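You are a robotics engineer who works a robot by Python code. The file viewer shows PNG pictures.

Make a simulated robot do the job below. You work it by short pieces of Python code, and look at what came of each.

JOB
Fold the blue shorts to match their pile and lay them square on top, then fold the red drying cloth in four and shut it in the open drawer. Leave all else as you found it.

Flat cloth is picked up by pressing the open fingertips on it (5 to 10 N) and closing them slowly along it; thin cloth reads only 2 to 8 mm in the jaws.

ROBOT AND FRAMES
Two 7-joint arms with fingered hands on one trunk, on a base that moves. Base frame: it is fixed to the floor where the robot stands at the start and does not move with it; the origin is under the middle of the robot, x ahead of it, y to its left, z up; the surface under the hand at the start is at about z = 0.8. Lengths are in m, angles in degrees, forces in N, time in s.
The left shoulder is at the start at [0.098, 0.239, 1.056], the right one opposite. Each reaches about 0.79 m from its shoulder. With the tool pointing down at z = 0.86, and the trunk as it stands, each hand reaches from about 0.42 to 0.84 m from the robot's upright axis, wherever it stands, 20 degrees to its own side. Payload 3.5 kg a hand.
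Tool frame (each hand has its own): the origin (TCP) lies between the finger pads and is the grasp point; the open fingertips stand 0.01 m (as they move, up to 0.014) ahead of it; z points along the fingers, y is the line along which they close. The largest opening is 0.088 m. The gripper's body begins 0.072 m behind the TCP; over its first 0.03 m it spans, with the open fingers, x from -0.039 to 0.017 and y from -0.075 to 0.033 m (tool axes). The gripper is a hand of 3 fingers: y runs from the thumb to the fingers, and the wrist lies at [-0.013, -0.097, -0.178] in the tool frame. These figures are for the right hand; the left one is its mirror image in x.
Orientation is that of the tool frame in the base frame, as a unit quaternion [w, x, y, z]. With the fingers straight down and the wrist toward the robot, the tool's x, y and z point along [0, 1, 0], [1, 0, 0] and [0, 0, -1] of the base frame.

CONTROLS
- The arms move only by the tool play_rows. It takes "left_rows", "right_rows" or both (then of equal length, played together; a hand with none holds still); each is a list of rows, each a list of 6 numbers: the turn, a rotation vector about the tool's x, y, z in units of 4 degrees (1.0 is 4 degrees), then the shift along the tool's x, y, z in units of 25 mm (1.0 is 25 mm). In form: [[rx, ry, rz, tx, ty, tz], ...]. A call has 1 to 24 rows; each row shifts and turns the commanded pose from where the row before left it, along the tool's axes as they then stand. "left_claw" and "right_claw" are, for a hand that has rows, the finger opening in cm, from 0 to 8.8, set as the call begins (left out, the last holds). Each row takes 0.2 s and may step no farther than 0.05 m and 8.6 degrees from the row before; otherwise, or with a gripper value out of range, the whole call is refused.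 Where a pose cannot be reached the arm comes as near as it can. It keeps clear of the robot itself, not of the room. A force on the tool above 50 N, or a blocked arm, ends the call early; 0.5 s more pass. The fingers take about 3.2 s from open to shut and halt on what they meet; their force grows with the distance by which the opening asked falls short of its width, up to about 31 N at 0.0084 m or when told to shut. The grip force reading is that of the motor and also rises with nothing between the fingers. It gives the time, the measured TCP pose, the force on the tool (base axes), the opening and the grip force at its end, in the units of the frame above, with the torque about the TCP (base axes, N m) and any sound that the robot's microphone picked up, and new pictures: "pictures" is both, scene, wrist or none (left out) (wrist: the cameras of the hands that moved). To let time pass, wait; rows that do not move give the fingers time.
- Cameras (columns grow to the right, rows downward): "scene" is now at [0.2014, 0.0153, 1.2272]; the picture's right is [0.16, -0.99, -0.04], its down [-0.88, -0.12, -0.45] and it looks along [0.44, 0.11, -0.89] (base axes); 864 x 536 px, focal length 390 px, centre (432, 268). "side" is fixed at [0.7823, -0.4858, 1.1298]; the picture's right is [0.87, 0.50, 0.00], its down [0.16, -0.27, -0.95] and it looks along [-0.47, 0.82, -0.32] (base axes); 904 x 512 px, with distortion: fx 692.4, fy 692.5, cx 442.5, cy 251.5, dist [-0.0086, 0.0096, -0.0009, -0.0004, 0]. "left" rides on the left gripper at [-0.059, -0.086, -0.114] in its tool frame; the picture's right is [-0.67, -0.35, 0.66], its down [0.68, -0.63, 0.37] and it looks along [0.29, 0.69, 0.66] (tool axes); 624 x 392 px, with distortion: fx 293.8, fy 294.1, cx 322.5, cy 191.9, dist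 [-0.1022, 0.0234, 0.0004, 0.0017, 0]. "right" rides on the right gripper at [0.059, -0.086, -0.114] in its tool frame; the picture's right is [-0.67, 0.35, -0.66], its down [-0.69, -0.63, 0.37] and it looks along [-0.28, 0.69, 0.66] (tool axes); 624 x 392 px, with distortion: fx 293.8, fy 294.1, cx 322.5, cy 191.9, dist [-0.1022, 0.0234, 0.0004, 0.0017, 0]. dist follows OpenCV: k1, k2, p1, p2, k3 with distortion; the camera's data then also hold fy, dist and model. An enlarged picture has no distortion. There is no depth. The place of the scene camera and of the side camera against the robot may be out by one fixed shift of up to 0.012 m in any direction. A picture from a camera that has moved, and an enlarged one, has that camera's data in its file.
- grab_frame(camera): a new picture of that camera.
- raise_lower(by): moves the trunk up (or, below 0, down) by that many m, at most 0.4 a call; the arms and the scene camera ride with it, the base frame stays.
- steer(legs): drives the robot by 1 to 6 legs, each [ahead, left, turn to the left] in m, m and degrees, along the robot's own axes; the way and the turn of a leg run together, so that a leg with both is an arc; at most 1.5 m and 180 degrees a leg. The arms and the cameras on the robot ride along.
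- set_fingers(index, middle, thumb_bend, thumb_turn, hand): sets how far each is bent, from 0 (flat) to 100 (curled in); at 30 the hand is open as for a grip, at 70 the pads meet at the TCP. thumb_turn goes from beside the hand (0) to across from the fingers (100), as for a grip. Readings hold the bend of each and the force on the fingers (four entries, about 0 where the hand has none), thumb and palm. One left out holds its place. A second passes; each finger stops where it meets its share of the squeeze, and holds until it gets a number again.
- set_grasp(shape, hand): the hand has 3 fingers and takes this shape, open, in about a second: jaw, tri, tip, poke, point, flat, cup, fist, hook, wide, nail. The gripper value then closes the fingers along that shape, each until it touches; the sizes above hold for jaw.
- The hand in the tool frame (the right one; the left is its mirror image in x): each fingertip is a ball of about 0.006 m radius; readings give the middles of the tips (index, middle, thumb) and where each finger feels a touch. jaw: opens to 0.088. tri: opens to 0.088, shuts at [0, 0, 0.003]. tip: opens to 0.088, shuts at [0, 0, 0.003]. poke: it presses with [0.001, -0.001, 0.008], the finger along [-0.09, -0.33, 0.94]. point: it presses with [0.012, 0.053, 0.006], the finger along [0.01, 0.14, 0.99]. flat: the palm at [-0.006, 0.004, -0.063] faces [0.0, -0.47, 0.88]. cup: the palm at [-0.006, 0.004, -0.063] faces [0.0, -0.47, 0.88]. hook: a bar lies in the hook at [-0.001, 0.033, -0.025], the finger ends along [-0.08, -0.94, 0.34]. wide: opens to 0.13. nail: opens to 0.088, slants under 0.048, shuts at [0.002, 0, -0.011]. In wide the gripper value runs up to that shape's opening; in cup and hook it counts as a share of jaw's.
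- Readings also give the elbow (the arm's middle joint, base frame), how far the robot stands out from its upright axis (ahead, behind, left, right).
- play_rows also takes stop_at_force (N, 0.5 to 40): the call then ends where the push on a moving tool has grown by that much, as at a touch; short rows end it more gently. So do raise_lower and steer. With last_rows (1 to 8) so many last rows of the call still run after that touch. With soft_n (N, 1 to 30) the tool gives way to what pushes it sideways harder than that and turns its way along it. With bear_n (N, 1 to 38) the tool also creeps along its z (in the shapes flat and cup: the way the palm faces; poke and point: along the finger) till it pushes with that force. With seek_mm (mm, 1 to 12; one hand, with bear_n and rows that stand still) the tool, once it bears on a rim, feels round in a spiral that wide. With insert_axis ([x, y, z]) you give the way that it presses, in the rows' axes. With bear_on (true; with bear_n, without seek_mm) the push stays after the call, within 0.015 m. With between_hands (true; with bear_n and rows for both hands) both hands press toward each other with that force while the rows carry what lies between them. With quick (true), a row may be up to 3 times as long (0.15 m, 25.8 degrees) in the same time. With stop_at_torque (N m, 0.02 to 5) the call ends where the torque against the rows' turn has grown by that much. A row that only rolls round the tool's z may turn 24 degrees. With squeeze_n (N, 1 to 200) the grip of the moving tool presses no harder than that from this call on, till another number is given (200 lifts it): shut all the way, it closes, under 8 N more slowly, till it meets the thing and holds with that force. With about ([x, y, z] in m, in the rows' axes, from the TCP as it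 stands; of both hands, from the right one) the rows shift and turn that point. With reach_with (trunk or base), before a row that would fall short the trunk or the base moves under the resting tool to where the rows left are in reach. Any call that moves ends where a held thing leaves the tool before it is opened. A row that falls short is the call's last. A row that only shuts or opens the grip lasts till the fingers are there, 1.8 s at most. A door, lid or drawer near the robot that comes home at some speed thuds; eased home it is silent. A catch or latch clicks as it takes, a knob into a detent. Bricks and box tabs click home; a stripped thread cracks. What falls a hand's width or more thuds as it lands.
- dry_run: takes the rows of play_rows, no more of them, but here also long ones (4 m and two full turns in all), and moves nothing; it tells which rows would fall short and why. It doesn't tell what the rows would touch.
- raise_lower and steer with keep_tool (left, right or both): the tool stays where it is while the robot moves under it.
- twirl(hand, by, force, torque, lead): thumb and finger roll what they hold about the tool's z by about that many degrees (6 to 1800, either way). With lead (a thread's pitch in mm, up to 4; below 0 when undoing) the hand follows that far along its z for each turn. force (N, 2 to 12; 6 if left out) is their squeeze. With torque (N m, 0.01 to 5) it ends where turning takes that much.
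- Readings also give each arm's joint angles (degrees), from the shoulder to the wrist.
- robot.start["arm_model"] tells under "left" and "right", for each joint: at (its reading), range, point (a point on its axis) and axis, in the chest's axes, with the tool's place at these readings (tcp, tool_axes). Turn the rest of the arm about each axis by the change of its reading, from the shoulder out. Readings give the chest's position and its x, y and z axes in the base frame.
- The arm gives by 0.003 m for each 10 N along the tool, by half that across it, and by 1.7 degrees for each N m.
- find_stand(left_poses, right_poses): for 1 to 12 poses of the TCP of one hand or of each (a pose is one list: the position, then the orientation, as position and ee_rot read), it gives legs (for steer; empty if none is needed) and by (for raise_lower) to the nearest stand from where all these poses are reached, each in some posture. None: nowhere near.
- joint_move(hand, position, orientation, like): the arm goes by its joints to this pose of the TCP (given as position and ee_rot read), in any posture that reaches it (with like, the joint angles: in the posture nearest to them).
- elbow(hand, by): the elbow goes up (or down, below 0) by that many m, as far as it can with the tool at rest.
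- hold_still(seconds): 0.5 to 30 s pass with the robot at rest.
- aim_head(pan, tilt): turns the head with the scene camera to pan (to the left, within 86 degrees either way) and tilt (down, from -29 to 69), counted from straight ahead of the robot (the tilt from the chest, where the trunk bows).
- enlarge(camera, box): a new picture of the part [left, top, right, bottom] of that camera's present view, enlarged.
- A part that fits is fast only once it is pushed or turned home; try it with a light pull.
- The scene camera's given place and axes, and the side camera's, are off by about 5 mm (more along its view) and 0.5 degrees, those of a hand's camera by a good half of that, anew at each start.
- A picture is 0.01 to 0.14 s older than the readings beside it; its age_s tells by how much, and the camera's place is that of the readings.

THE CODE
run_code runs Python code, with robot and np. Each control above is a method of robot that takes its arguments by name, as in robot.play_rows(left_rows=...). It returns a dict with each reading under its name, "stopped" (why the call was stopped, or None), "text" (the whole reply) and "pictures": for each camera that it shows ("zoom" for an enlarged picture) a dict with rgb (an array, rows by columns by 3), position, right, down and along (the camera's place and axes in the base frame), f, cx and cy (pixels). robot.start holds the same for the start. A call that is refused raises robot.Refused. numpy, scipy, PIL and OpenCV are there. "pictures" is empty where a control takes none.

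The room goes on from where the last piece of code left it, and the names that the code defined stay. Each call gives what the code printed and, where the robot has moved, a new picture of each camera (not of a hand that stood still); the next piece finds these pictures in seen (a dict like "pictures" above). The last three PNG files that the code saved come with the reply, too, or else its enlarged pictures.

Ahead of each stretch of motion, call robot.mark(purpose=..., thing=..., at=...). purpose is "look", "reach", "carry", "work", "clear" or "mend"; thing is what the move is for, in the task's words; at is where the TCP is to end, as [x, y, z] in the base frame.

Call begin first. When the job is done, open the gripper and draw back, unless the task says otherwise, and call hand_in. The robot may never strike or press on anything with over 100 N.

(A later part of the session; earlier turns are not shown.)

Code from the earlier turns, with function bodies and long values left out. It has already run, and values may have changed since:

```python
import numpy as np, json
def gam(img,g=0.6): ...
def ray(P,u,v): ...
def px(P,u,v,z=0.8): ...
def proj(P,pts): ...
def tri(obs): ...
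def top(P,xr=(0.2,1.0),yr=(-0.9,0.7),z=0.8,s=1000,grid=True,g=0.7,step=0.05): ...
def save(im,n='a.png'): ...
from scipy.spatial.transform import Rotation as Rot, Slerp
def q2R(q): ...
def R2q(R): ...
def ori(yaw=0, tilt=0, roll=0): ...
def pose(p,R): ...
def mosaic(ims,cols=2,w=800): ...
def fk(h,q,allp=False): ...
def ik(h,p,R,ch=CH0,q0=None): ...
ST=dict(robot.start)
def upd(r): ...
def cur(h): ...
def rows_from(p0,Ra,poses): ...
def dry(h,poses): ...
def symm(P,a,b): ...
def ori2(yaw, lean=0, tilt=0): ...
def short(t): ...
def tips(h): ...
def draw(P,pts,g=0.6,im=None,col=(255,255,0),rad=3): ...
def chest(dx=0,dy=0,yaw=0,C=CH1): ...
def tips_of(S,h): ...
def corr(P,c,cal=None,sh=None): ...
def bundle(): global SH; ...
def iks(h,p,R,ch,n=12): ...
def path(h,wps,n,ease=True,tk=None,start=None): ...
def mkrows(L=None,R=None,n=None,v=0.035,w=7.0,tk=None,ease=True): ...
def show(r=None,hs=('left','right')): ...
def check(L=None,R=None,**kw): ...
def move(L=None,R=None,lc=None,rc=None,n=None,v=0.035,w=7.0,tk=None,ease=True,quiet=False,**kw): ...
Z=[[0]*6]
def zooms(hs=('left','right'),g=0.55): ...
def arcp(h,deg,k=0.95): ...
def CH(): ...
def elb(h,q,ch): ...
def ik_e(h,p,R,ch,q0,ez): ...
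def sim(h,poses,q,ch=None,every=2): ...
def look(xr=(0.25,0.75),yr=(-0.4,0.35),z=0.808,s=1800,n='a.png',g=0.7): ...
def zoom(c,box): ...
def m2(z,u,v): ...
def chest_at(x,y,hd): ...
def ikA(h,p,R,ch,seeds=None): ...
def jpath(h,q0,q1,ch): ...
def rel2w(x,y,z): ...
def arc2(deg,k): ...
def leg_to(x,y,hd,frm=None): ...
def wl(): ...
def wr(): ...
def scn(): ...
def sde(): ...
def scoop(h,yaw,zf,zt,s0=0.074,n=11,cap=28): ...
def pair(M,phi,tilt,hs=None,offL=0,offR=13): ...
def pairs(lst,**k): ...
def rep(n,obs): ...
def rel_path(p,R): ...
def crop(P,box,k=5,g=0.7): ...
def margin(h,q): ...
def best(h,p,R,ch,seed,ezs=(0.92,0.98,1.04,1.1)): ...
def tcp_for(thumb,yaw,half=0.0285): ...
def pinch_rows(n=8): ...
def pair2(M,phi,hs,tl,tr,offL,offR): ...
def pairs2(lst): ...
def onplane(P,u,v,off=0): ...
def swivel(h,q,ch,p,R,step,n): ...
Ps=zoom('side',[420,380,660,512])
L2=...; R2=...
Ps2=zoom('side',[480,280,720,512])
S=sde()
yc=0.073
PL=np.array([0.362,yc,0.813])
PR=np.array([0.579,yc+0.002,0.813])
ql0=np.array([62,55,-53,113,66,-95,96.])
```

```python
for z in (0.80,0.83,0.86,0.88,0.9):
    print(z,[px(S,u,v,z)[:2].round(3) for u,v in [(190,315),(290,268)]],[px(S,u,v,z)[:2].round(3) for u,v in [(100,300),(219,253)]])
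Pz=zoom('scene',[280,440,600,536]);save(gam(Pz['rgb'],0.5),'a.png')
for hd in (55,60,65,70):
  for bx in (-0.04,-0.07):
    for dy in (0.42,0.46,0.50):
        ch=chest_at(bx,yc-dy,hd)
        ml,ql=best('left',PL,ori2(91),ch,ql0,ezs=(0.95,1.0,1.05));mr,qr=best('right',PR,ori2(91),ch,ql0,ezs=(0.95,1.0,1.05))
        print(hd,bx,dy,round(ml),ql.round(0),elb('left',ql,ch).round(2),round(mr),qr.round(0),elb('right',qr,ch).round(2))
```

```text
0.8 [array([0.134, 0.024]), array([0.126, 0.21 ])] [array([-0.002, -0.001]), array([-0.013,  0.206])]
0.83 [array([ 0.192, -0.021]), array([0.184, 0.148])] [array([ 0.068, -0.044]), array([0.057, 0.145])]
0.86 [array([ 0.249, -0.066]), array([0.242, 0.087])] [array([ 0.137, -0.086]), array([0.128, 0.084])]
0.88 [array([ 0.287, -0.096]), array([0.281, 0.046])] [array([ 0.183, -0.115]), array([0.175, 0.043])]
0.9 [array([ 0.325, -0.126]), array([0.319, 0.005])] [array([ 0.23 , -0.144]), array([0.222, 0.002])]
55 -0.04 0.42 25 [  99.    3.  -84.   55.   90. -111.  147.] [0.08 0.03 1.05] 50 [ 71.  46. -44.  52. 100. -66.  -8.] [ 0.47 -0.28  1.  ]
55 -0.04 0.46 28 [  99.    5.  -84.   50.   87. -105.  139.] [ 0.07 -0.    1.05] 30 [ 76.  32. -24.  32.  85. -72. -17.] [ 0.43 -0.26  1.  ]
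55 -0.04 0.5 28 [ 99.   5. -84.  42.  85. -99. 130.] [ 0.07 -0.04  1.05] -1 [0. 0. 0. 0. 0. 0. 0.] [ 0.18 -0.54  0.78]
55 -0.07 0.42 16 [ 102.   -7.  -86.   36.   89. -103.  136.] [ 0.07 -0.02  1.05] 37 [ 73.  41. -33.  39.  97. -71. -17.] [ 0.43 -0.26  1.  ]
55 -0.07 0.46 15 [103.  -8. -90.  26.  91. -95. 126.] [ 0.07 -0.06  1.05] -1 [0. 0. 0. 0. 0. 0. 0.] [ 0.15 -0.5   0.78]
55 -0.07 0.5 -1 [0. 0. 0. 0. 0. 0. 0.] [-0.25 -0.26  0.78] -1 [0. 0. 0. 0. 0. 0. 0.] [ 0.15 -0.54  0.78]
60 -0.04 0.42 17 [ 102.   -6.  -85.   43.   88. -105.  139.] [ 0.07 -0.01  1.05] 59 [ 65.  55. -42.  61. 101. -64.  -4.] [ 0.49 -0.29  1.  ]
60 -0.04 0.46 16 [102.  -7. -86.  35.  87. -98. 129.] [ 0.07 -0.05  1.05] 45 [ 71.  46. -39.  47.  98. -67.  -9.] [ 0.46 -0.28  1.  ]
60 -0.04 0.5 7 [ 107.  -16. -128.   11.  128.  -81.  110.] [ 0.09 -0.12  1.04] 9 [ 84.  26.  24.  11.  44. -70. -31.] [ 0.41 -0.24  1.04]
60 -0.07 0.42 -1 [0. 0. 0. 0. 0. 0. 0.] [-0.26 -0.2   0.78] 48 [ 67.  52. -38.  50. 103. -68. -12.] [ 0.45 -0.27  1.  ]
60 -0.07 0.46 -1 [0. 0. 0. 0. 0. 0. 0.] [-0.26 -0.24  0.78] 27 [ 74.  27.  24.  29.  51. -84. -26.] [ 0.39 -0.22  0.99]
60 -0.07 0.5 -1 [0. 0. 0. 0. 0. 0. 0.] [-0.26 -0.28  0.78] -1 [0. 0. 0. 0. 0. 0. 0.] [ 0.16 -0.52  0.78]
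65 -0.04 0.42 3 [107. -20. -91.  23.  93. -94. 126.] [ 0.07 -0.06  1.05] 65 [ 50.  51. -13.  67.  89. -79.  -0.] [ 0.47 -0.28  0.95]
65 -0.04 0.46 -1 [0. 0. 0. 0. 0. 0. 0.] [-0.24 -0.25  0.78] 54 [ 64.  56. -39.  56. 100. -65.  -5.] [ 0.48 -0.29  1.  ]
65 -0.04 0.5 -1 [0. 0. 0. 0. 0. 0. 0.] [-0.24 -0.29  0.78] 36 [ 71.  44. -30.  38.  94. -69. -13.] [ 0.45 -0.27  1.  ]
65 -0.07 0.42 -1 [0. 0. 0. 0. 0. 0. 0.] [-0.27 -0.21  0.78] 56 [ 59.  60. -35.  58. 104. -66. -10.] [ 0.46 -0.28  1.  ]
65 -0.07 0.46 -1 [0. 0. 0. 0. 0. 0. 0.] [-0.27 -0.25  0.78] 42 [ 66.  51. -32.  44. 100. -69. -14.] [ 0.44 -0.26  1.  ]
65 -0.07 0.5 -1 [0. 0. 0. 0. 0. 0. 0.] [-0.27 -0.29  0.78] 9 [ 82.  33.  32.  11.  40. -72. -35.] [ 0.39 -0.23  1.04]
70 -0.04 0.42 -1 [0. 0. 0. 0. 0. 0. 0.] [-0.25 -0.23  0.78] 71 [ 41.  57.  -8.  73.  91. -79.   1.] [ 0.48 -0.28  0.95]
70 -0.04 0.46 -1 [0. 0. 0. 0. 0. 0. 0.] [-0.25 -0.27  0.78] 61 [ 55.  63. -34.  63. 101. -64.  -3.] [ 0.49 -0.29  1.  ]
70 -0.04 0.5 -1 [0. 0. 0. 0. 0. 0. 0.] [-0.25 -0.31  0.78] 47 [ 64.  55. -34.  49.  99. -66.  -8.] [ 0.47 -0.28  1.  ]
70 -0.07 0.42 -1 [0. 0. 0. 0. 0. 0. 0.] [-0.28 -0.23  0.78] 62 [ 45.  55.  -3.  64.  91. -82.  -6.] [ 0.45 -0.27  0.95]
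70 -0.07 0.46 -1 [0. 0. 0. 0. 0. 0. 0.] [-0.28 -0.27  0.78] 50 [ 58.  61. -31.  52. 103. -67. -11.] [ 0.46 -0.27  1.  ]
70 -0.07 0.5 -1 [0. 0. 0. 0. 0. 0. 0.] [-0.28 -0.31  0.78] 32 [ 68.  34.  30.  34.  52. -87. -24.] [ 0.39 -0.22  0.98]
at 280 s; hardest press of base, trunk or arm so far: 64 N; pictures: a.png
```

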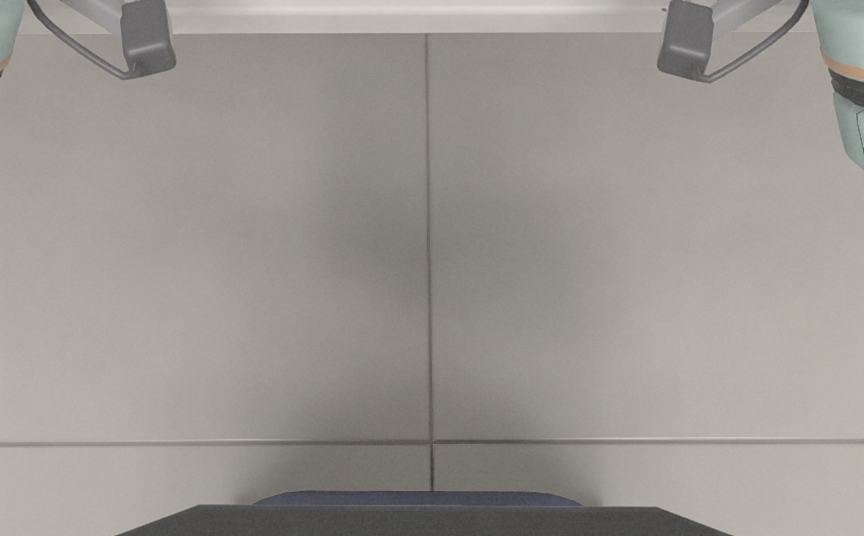

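```python
B2=(-0.03,yc-0.425,52.0)
ch2=chest_at(*B2)
for h,p in (('left',PL),('right',PR)):
    for ez in (0.95,1.0,1.05,1.1):
        m,q=best(h,p,ori2(91),ch2,ql0,ezs=(ez,));print(h,round(m),q.round(0),elb(h,q,ch2).round(2))
def ride(p,R,Bto,Bfrom=None):
    Bf=ST['robot x, y, heading'] if Bfrom is None else Bfrom
    Rz=Rot.from_euler('z',Bf[2]-Bto[2],degrees=True)
    return Rz.apply(np.array(p)-[Bto[0],Bto[1],0])+[Bf[0],Bf[1],0],Rz*R
gl=ride(PL+[0,0,0.085],ori2(91),B2);gr=ride(PR+[0,0,0.085],ori2(91),B2);print(gl[0],gr[0])
pl,Rl=cur('left');pr,Rr=cur('right')
WL=[(pl+[-0.003,0,0.03],ori2(1.5,0,26)),(pl+[0.04,-0.04,0.075],ori2(8,0,14)),gl]
WR=[(pr+[-0.003,0,0.03],ori2(1.5,0,26)),(pr+[0.06,-0.01,0.075],ori2(8,0,14)),gr]
ql,_=sim('left',path('left',WL,14),ST['left_joint angles']);qr,_=sim('right',path('right',WR,14),ST['right_joint angles'])
check(L=WL,R=WR,n=14)
print('descend');sim('left',[(PL,ori2(91))],ql,ch2);sim('right',[(PR,ori2(91))],qr,ch2)
```

```text
left 23 [  76.    0.  -47.   64.   62. -137.  145.] [0.07 0.01 0.95]
left 20 [  87.    8.  -66.   65.   80. -128.  152.] [0.07 0.05 1.  ]
left 19 [  97.   11.  -83.   65.   92. -115.  153.] [0.08 0.05 1.05]
left 20 [ 108.   10. -101.   65.  102. -100.  152.] [0.09 0.04 1.1 ]
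right 45 [ 68.  22.   3.  48.  66. -88. -12.] [ 0.42 -0.25  0.95]
right 46 [ 74.  40. -44.  48.  98. -66.  -8.] [ 0.47 -0.28  1.  ]
right 42 [ 86.  46. -77.  48. 122. -51. -14.] [ 0.48 -0.28  1.05]
right 4 [ 100.   45. -114.   48.  160.  -38.  -32.] [ 0.47 -0.26  1.1 ]
[0.42429345 0.02168735 0.898     ] [ 0.56502235 -0.14350458  0.898     ]
0 [ 42.  57. -52. 135.  23. -96. 108.] 0.0 0.0 [0.07 0.51 0.93]
2 [  47.   56.  -47.  136.   40. -106.  108.] 0.0 0.0 [0.09 0.51 0.94]
4 [  58.   47.  -43.  127.   60. -121.  112.] 0.0 0.0 [0.14 0.46 0.95]
6 [  65.   36.  -44.  116.   69. -136.  125.] 0.0 0.0 [0.18 0.4  0.95]
8 [  71.   24.  -45.  103.   77. -149.  140.] 0.0 0.0 [0.2  0.34 0.95]
10 [  77.   14.  -45.   88.   83. -157.  152.] 0.0 0.0 [0.21 0.28 0.97]
12 [  82.    6.  -44.   74.   85. -158.  158.] 0.0 0.0 [0.21 0.23 0.99]
13 [  85.    3.  -44.   68.   84. -157.  159.] 0.0 0.0 [0.21 0.21 1.  ]
0 [ 39.  52. -49. 135.  22. -99. 104.] 0.0 0.0 [ 0.09 -0.39  0.91]
2 [  43.   54.  -43.  137.   37. -104.  102.] 0.0 0.0 [ 0.11 -0.39  0.93]
4 [ 52.  57. -38. 128.  54. -98.  93.] 0.0 0.0 [ 0.14 -0.39  0.96]
6 [ 57.  57. -36. 115.  64. -87.  74.] 0.0 0.0 [ 0.15 -0.38  0.98]
8 [ 62.  55. -36. 100.  74. -78.  50.] 0.0 0.0 [ 0.17 -0.37  0.99]
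10 [ 68.  50. -35.  81.  86. -77.  27.] 0.0 0.0 [ 0.19 -0.34  1.  ]
12 [ 74.  44. -34.  62.  94. -80.   8.] 0.0 0.0 [ 0.22 -0.31  1.01]
13 [ 78.  41. -33.  53.  96. -82.   1.] 0.0 0.0 [ 0.23 -0.29  1.02]
14 rows: every row is in reach
descend
0 [  80.    4.  -55.   64.   70. -135.  149.] 0.0 0.0 [0.07 0.03 0.97]
0 [ 72.  37. -34.  48.  91. -71.  -8.] 0.0 0.0 [ 0.46 -0.28  0.99]
at 280 s; hardest press of base, trunk or arm so far: 64 N; pictures: scene, side
```

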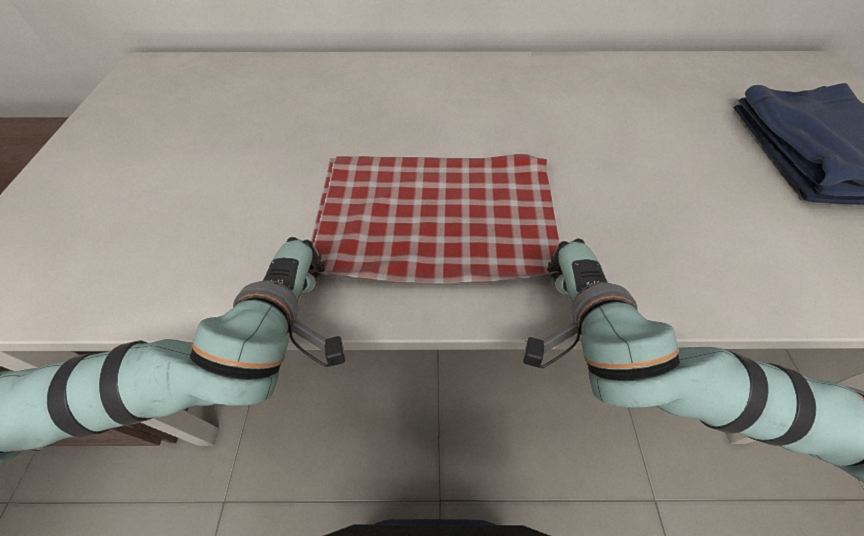

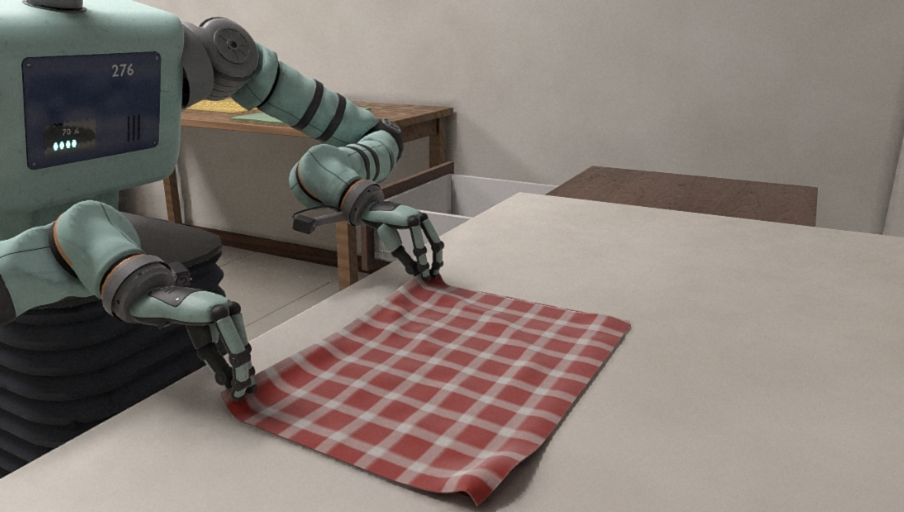

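```python
robot.mark(purpose='clear',thing='red drying cloth, let go of the first fold',at=[0.339,0.07,0.853])
r=move(L=[(pl+[0,0,0.001],Rl),(pl+[-0.001,0,0.006],Rl),WL[0]],R=[(pr+[0,0,0.001],Rr),(pr+[-0.001,0,0.006],Rr),WR[0]],tk=[0,3,6,9],n=9,ease=False,lc=3.4,rc=3.4)
P=look(xr=(0.28,0.72),yr=(-0.2,0.35),z=0.803,s=1500)
```

```text
t 283.0 stopped None base [-0.1532, 0.0498, 1.9]
  left [0.3349, 0.2353, 0.8534] F [-1.1, 0.0, -0.9] w 0.0332 g 0.1 ff [0.1, 0.0, 0.1, 0.1, 0.0, 0.0] q [43.8, 57.2, -48.5, 137.5, 30.7, -100.9, 107.0]
  right [0.344, -0.0971, 0.8528] F [0.8, -0.7, -0.5] w 0.0348 g 0.0 ff [0.0, 0.0, 0.0, 0.1, 0.0, 0.1] q [40.7, 52.9, -45.3, 137.4, 29.6, -103.2, 104.4]
  * left joints allow a turn about the tool's z of: [70.0, -90.0]
  * right joints allow a turn about the tool's z of: [80.0, -80.0]
  * hardest press of base, trunk or arm so far: 64 N
  * stops so far: 2
at 283 s; hardest press of base, trunk or arm so far: 64 N; pictures: scene, right, left, side, a.png
```

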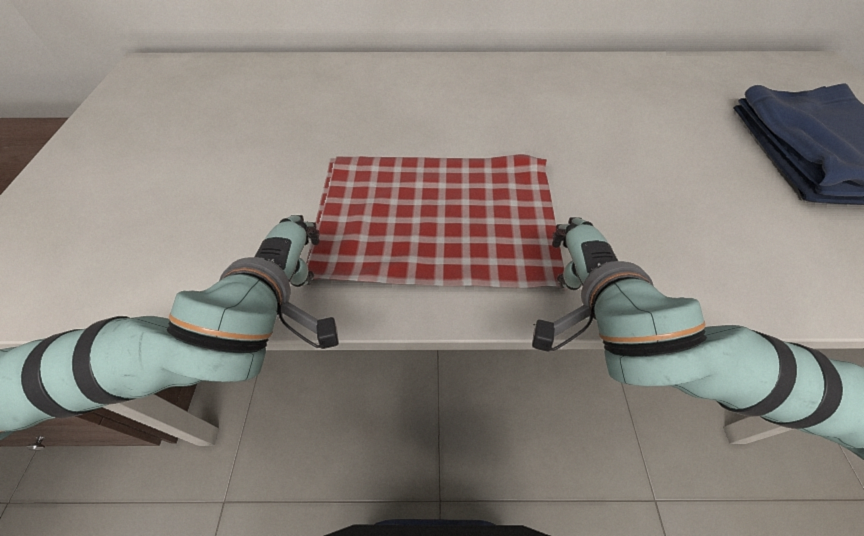

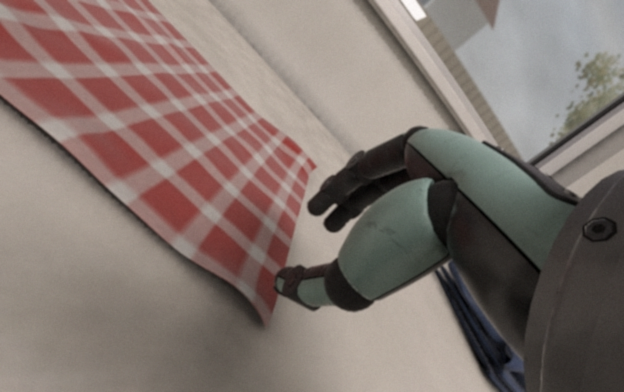

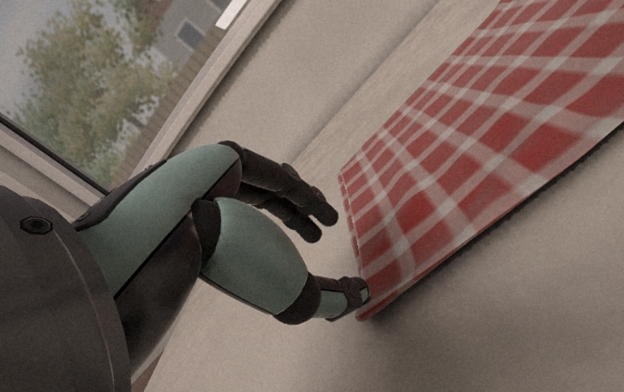

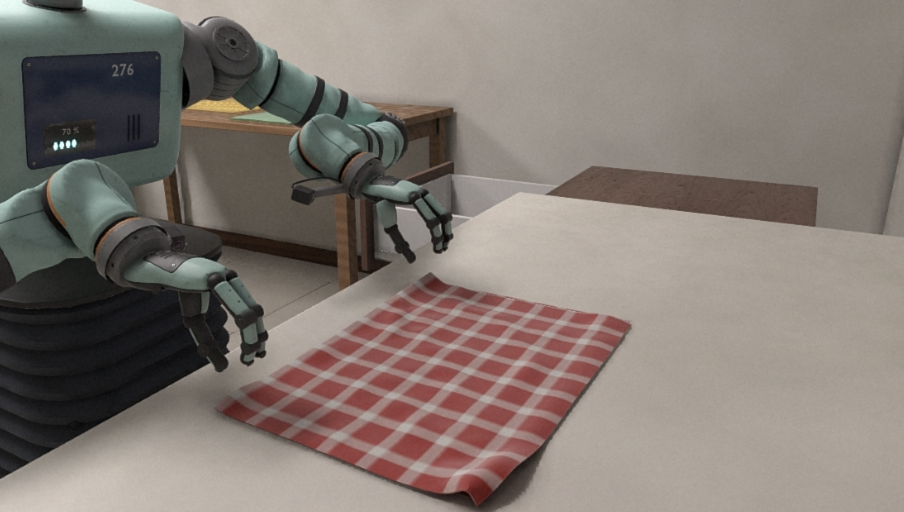

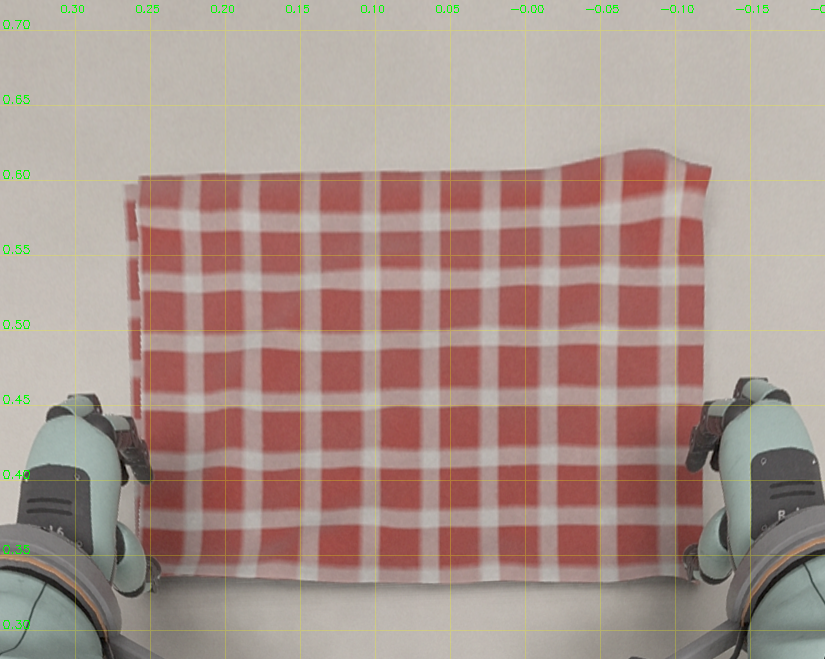

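```python
PL=np.array([0.354,0.071,0.813]);PR=np.array([0.580,0.073,0.813])
gl=ride(PL+[0,0,0.075],ori2(90.5),B2);gr=ride(PR+[0,0,0.075],ori2(90.5),B2)
WL=[(pl+[0.04,-0.04,0.06],ori2(8,0,14)),gl];WR=[(pr+[0.06,-0.01,0.06],ori2(8,0,14)),gr]
robot.mark(purpose='reach',thing='red drying cloth, ends of its crosswise midline',at=[0.467,0.072,0.888])
ok=check(L=WL,R=WR,n=14)
if ok:
    r=move(L=WL,R=WR,n=14);print(ST['left_elbow'],ST['right_elbow'])
    if not r['stopped'] and min(ST['left_elbow'][2],ST['right_elbow'][2])>0.94:
        lg=leg_to(*B2);print(lg)
        r=upd(robot.steer(legs=[lg]));show(r,['left','right']);print(ST['left_elbow'],ST['right_elbow'])
```

```text
14 rows: every row is in reach
t 287.1 stopped None base [-0.1532, 0.0498, 1.9]
  left [0.4178, 0.0272, 0.8875] F [1.3, 1.8, -1.3] w 0.0332 g 0.0 ff [0.0, 0.0, 0.1, 0.1, 0.0, 0.0] q [84.1, 6.6, -48.3, 73.6, 91.2, -159.1, 165.4]
  right [0.5641, -0.1451, 0.8877] F [0.4, 0.0, 0.3] w 0.0348 g 0.1 ff [0.1, 0.0, 0.0, 0.0, 0.0, 0.0] q [77.8, 44.3, -39.5, 56.1, 98.8, -77.6, 2.5]
  * left joints allow a turn about the tool's z of: [170.0, 0.0]
  * right joints allow a turn about the tool's z of: [110.0, -20.0]
  * hardest press of base, trunk or arm so far: 64 N
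  * stops so far: 2
[0.215, 0.227, 0.993] [0.223, -0.3, 1.028]
[-0.0746352321213914, -0.42749072653318676, 50.1]
t 289.8 stopped None base [-0.0336, -0.3504, 51.7]
  left [0.3563, 0.0719, 0.8872] F [0.8, -0.8, -0.1] w 0.0332 g 0.0 ff [0.0, 0.0, 0.0, 0.1, 0.1, 0.0] q [84.0, 6.7, -48.3, 73.6, 91.2, -159.1, 165.4]
  right [0.5821, 0.0709, 0.8877] F [1.9, -0.8, -0.2] w 0.0348 g 0.1 ff [0.0, 0.0, 0.1, 0.0, 0.0, 0.0] q [77.8, 44.2, -39.6, 56.1, 98.8, -77.6, 2.5]
  * hardest press of base, trunk or arm so far: 64 N
  * stops so far: 2
[0.073, 0.047, 0.993] [0.479, -0.29, 1.028]
at 290 s; hardest press of base, trunk or arm so far: 64 N; pictures: scene, right, left, side
```

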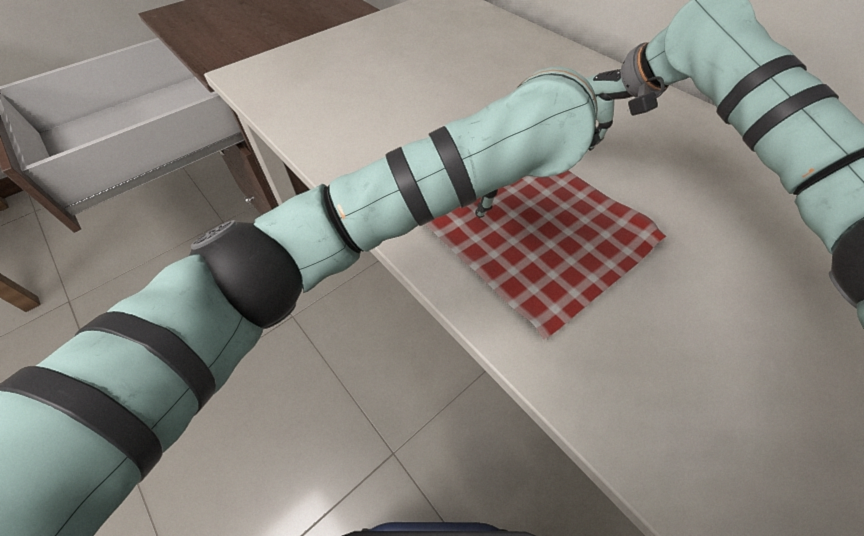

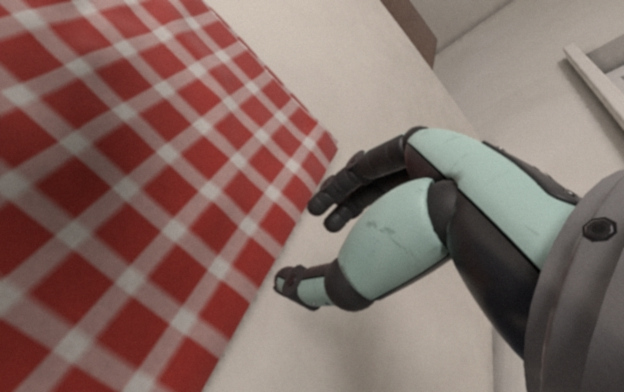

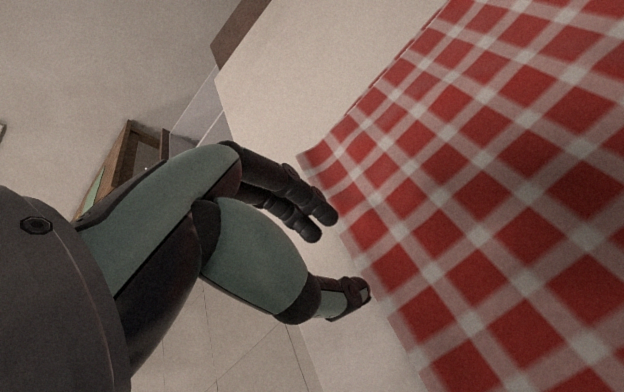

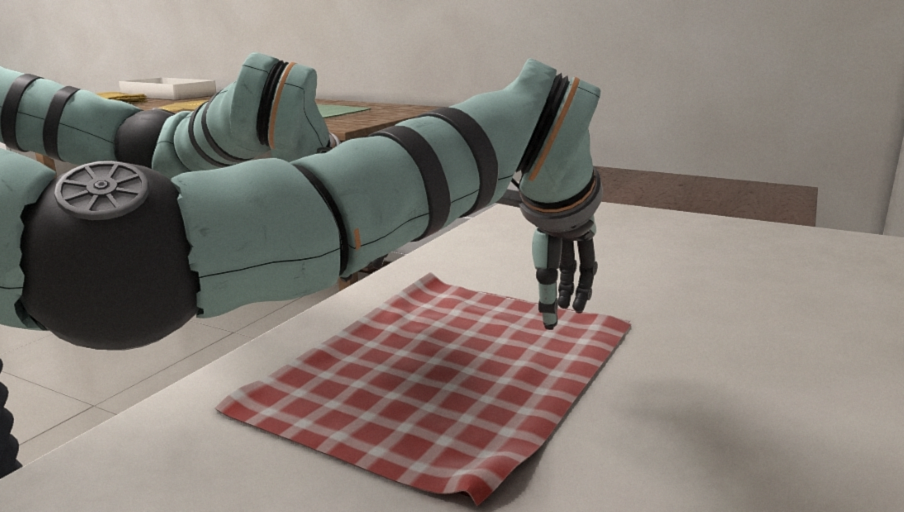

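```python
A=wl();Bc=wr()
save(top(A,xr=(0.30,0.64),yr=(-0.05,0.30),z=0.803,s=2200,g=0.7),'a.png')
save(top(Bc,xr=(0.30,0.64),yr=(-0.05,0.30),z=0.803,s=2200,g=0.7),'b.png')
D1=zoom('scene',[0,0,320,250]);save(gam(D1['rgb'],0.7),'c.png')
```

```text
at 290 s; hardest press of base, trunk or arm so far: 64 N; pictures: a.png, b.png, c.png
```

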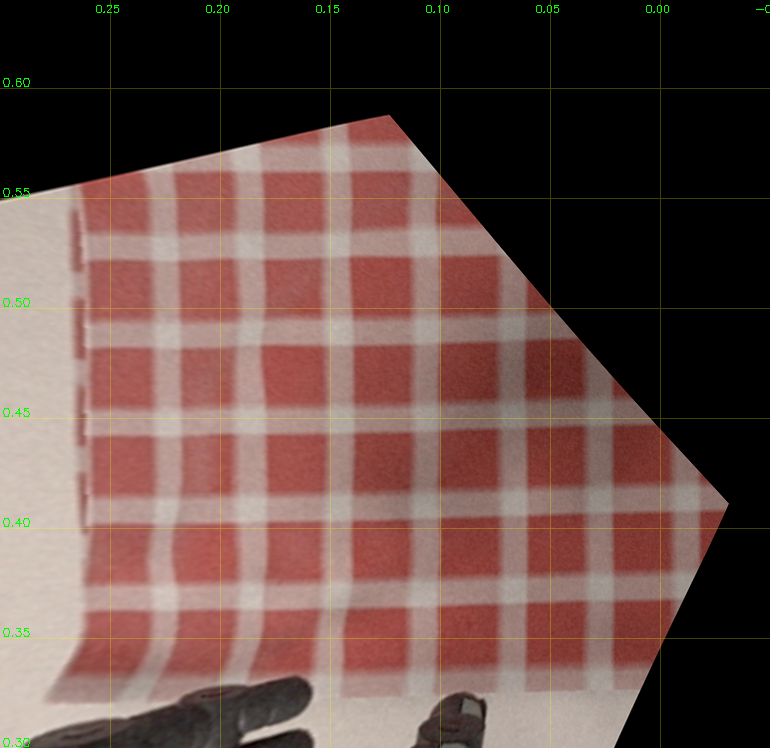

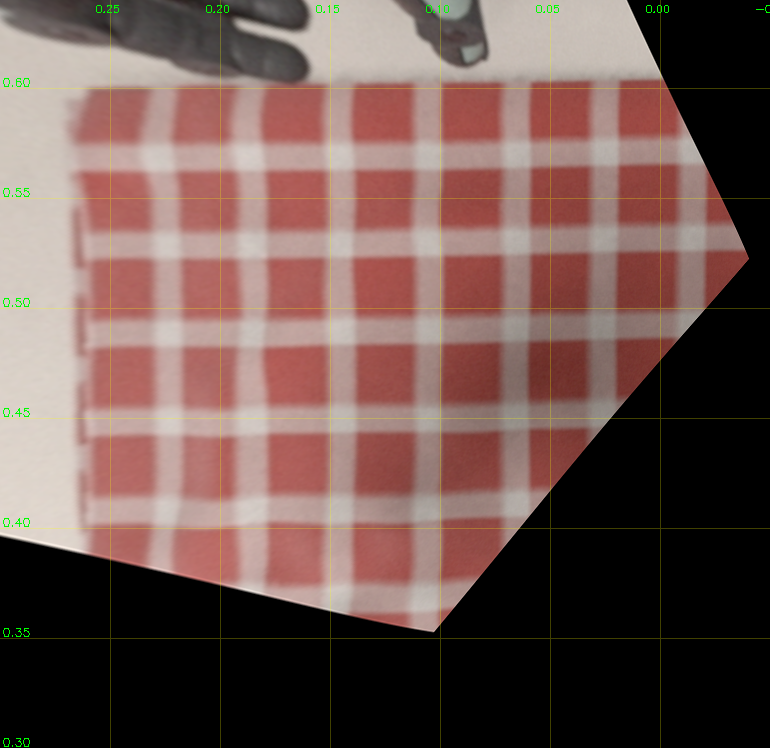

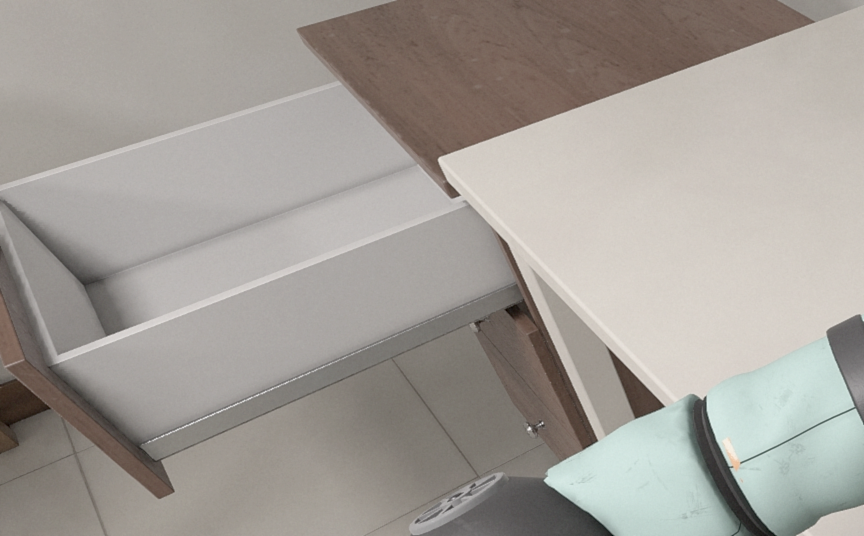

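```python
PL=np.array([0.352,0.0735,0.819]);PR=np.array([0.576,0.075,0.819]);Ro=ori2(90.4)
WL=[(PL,Ro)];WR=[(PR,Ro)]
sim('left',path('left',WL,5),ST['left_joint angles'],every=4);sim('right',path('right',WR,5),ST['right_joint angles'],every=4)
robot.mark(purpose='reach',thing='red drying cloth, ends of its crosswise midline',at=[0.464,0.074,0.813])
if check(L=WL,R=WR,n=6):
    r=move(L=WL,R=WR,n=6);print(ST['left_elbow'],ST['right_elbow'])
    if not r['stopped'] and min(ST['left_elbow'][2],ST['right_elbow'][2])>0.92:
        r=upd(robot.play_rows(left_rows=Z*8,right_rows=Z*8,bear_n=9));show(r,['left','right']);print(ST['left_elbow'],ST['right_elbow'])
        print(tips('left'),tips('right'))
```

```text
0 [  83.    7.  -49.   73.   86. -154.  161.] 0.0 0.0 [0.07 0.05 0.99]
4 [  79.    7.  -55.   71.   75. -140.  154.] 0.0 0.0 [0.06 0.05 0.96]
0 [ 77.  43. -40.  54.  98. -76.   1.] 0.0 0.0 [ 0.48 -0.29  1.02]
4 [ 73.  39. -40.  51.  95. -69.  -5.] 0.0 0.0 [ 0.47 -0.28  0.99]
6 rows: every row is in reach
t 291.9 stopped None base [-0.0336, -0.3504, 51.7]
  left [0.3526, 0.0719, 0.8193] F [-0.4, -0.6, 0.7] w 0.0332 g 0.1 ff [0.1, 0.0, 0.1, 0.0, 0.0, 0.0] q [83.5, 9.8, -61.8, 71.8, 82.4, -137.5, 157.8]
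  right [0.5764, 0.0733, 0.8183] F [1.5, -0.5, -0.3] w 0.0348 g 0.1 ff [0.0, 0.1, 0.0, 0.0, 0.0, 0.0] q [72.5, 40.4, -39.9, 53.2, 94.5, -69.3, -4.0]
  * left joints allow a turn about the tool's z of: [170.0, -10.0]
  * right joints allow a turn about the tool's z of: [110.0, -20.0]
  * hardest press of base, trunk or arm so far: 64 N
  * stops so far: 2
[0.063, 0.057, 0.987] [0.468, -0.289, 0.994]
t 294.0 stopped None base [-0.0336, -0.3504, 51.7]
  left [0.3521, 0.0717, 0.8111] F [0.0, 0.9, 9.0] w 0.0343 g 0.0 ff [0.1, 0.0, 0.1, 0.1, 0.1, 0.1] q [82.8, 9.4, -62.4, 70.6, 80.1, -135.0, 156.1]
  right [0.5767, 0.0738, 0.8127] F [3.3, 0.2, 10.6] w 0.032 g 0.0 ff [0.0, 0.0, 0.0, 0.0, 0.0, 0.0] q [72.4, 39.4, -39.8, 51.3, 94.0, -68.2, -5.7]
  * left joints allow a turn about the tool's z of: [160.0, -30.0]
  * right joints allow a turn about the tool's z of: [110.0, -20.0]
  * hardest press of base, trunk or arm so far: 64 N
  * stops so far: 2
[0.063, 0.055, 0.983] [0.465, -0.285, 0.992]
[[0.35706249 0.09463614 0.80814584]
 [0.34326094 0.09485394 0.80784635]
 [0.35194579 0.04740309 0.8088514 ]] [[0.57138188 0.09630221 0.80855897]
 [0.58508036 0.0957746  0.80980926]
 [0.57665929 0.04993124 0.80860844]]
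at 294 s; hardest press of base, trunk or arm so far: 64 N; pictures: scene, right, left, side
```

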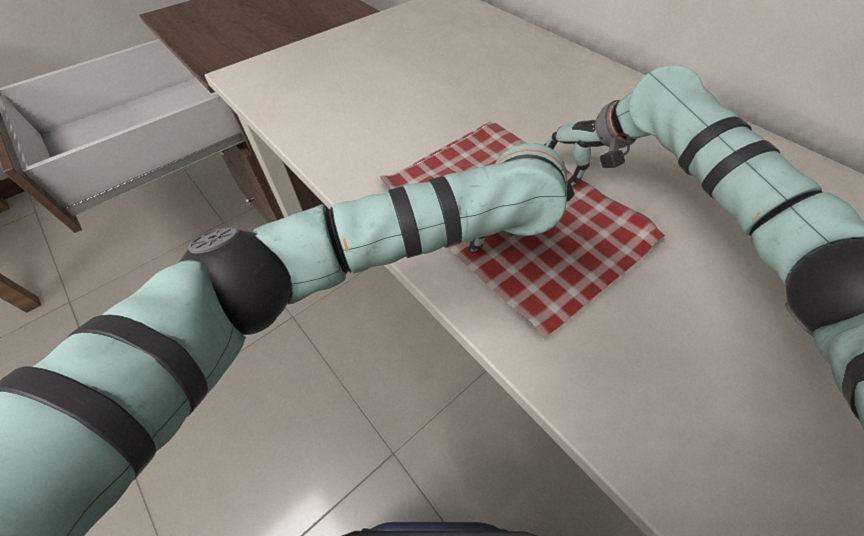

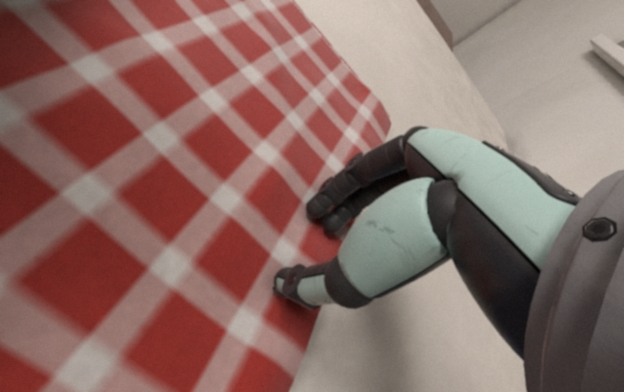

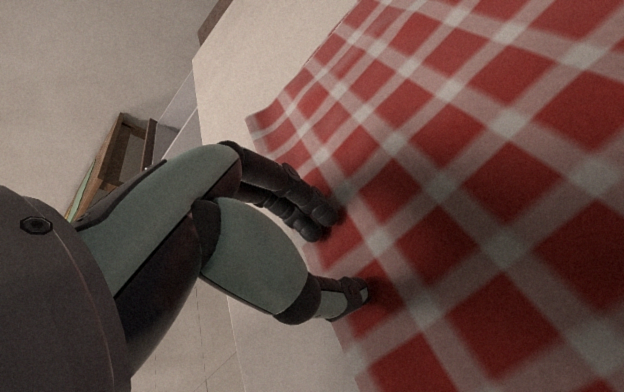

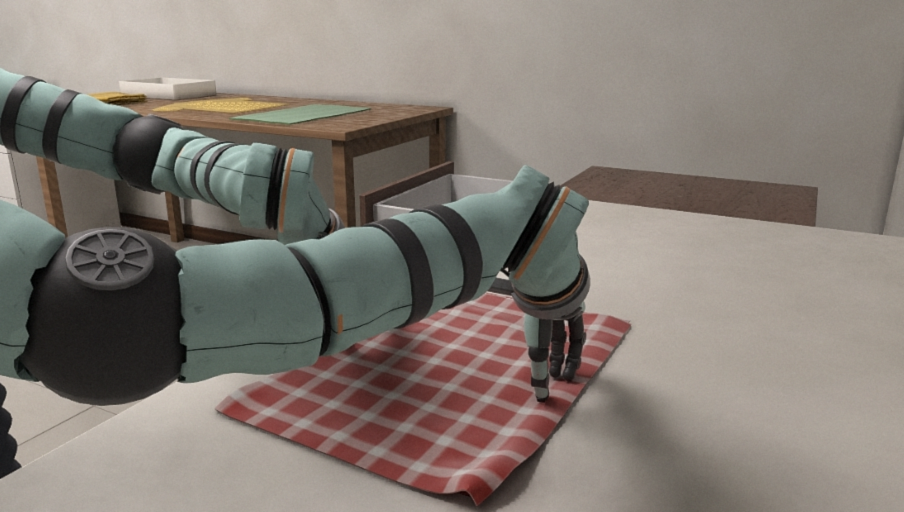

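```python
r=upd(robot.play_rows(left_rows=Z*12,right_rows=Z*12,left_claw=0,right_claw=0,bear_n=8,squeeze_n=8));show(r,['left','right']);print(ST['left_elbow'],ST['right_elbow'])
print(ST['left_fingertips'],ST['right_fingertips'])
Ps=zoom('side',[460,300,660,470]);save(gam(Ps['rgb'],0.7),'a.png')
```

```text
t 298.7 stopped None base [-0.0336, -0.3504, 51.7]
  left [0.3526, 0.0719, 0.8115] F [1.7, 1.2, 7.8] w 0.0 g 7.7 ff [0.1, 0.0, 0.0, 0.0, 0.0, 0.0] q [82.9, 9.3, -62.3, 70.5, 80.1, -135.0, 155.9]
  right [0.5759, 0.0738, 0.8129] F [0.5, 0.9, 8.3] w 0.0 g 7.7 ff [0.0, 0.1, 0.0, 0.0, 0.0, 0.1] q [72.4, 39.4, -39.7, 51.4, 94.2, -68.6, -5.5]
  * left joints allow a turn about the tool's z of: [160.0, -30.0]
  * right joints allow a turn about the tool's z of: [110.0, -20.0]
  * hardest press of base, trunk or arm so far: 64 N
  * stops so far: 2
[0.063, 0.055, 0.984] [0.465, -0.285, 0.992]
[[-0.0053, 0.0041, 0.003], [0.0095, 0.0035, 0.0023], [-0.0007, -0.009, 0.0029]] [[0.0062, 0.0005, 0.0033], [-0.0087, 0.0019, 0.0028], [0.0008, -0.0092, 0.0031]]
at 299 s; hardest press of base, trunk or arm so far: 64 N; pictures: scene, right, left, side, a.png
```

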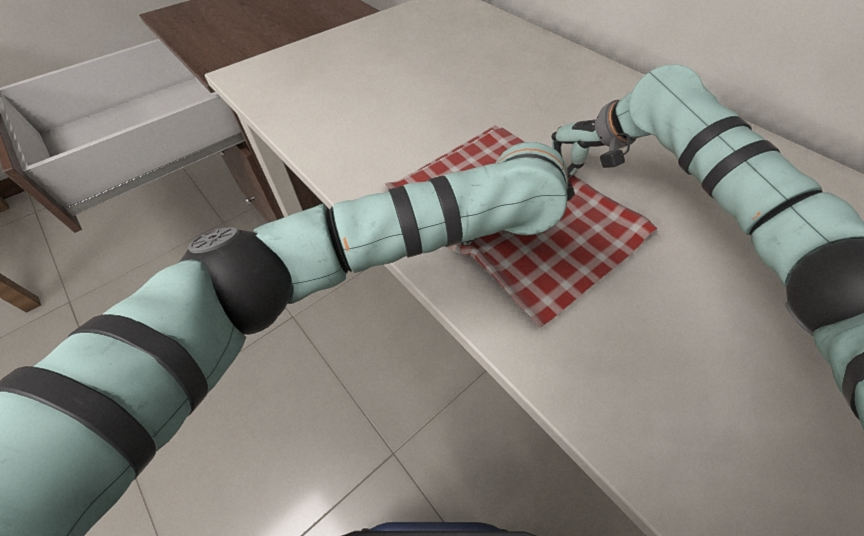

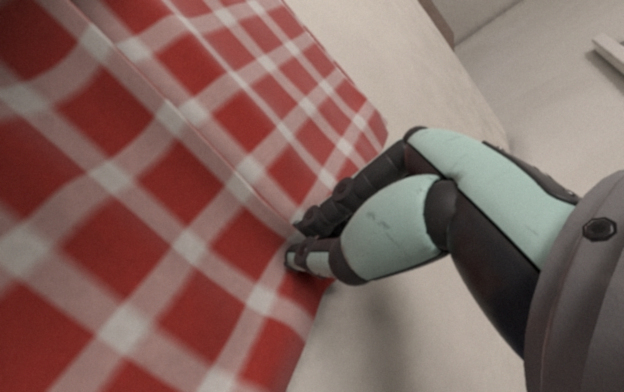

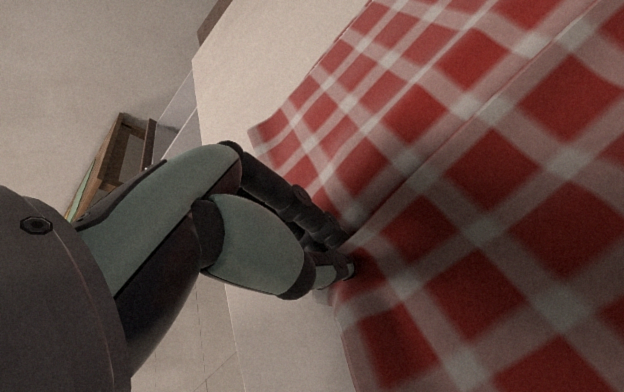

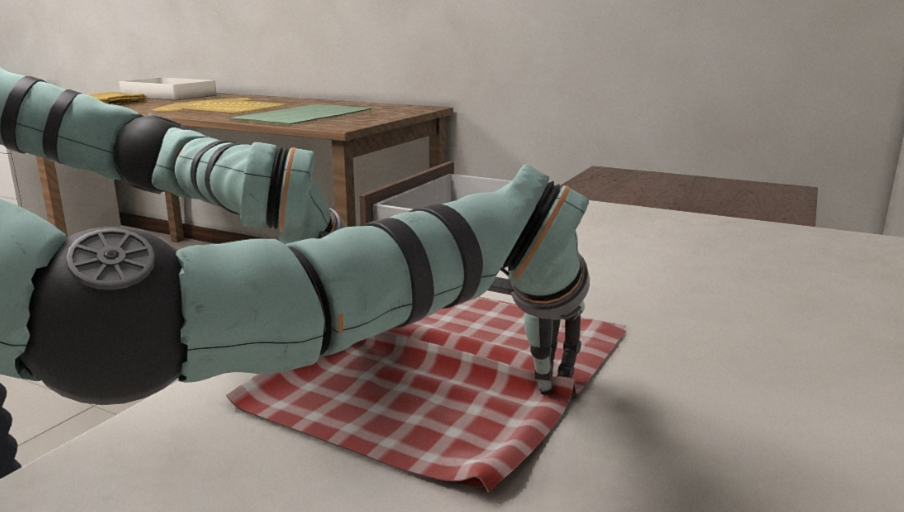

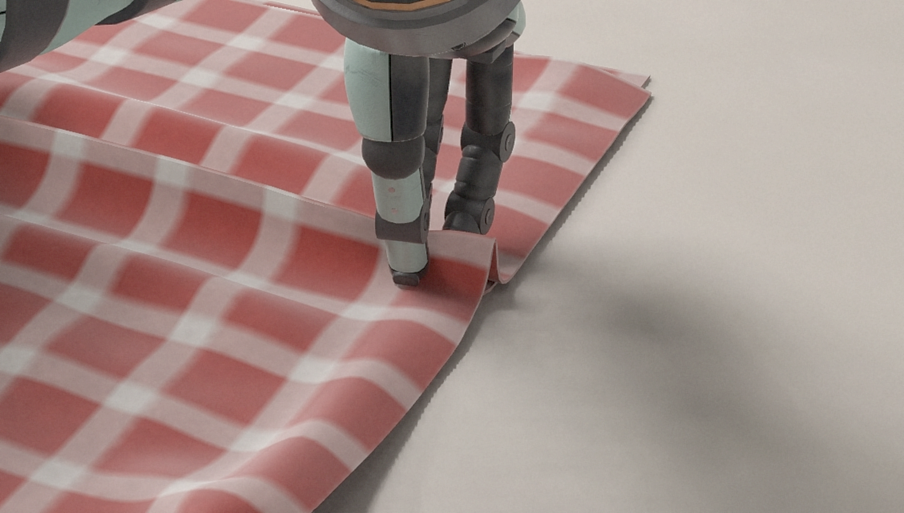

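```python
robot.mark(purpose='work',thing='red drying cloth, second fold: lift the crosswise midline',at=[0.464,0.073,0.865])
pl,_=cur('left');pr,_=cur('right');M=(pl+pr)/2;hs=np.linalg.norm((pl-pr)[:2])/2;phi=np.degrees(np.arctan2(*(pl-pr)[1::-1]))%360;print(M,hs,phi)
L_,R_=pairs2([((M[0],M[1],0.865),phi,hs+0.001,0,0,0,0)])
r=move(L=L_,R=R_,n=6);print(ST['left_fingertips'],ST['right_fingertips'])
Ps=zoom('side',[460,280,660,470]);save(gam(Ps['rgb'],0.7),'a.png')
```

```text
[0.46425 0.07285 0.8122 ] 0.11165404157485743 180.4875027050595
t 300.7 stopped None base [-0.0336, -0.3504, 51.7]
  left [0.3523, 0.0721, 0.8613] F [1.3, 0.0, -0.7] w 0.0 g 8.0 ff [0.0, 0.1, 0.0, 0.1, 0.0, 0.0] q [90.5, 13.2, -65.0, 74.3, 93.7, -140.0, 162.5]
  right [0.5779, 0.0734, 0.8603] F [-0.8, 0.2, 0.3] w 0.0 g 8.2 ff [0.0, 0.0, 0.1, 0.1, 0.0, 0.1] q [75.7, 42.2, -39.2, 54.7, 97.0, -74.8, -0.1]
  * left joints allow a turn about the tool's z of: [170.0, -10.0]
  * right joints allow a turn about the tool's z of: [110.0, -20.0]
  * hardest press of base, trunk or arm so far: 64 N
  * stops so far: 2
[[-0.0053, 0.0025, 0.0046], [0.0095, 0.0035, 0.0023], [-0.0005, -0.0082, 0.003]] [[0.0073, 0.0002, 0.0031], [-0.0087, 0.0023, 0.0034], [0.0003, -0.0101, 0.0036]]
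at 301 s; hardest press of base, trunk or arm so far: 64 N; pictures: scene, right, left, side, a.png
```

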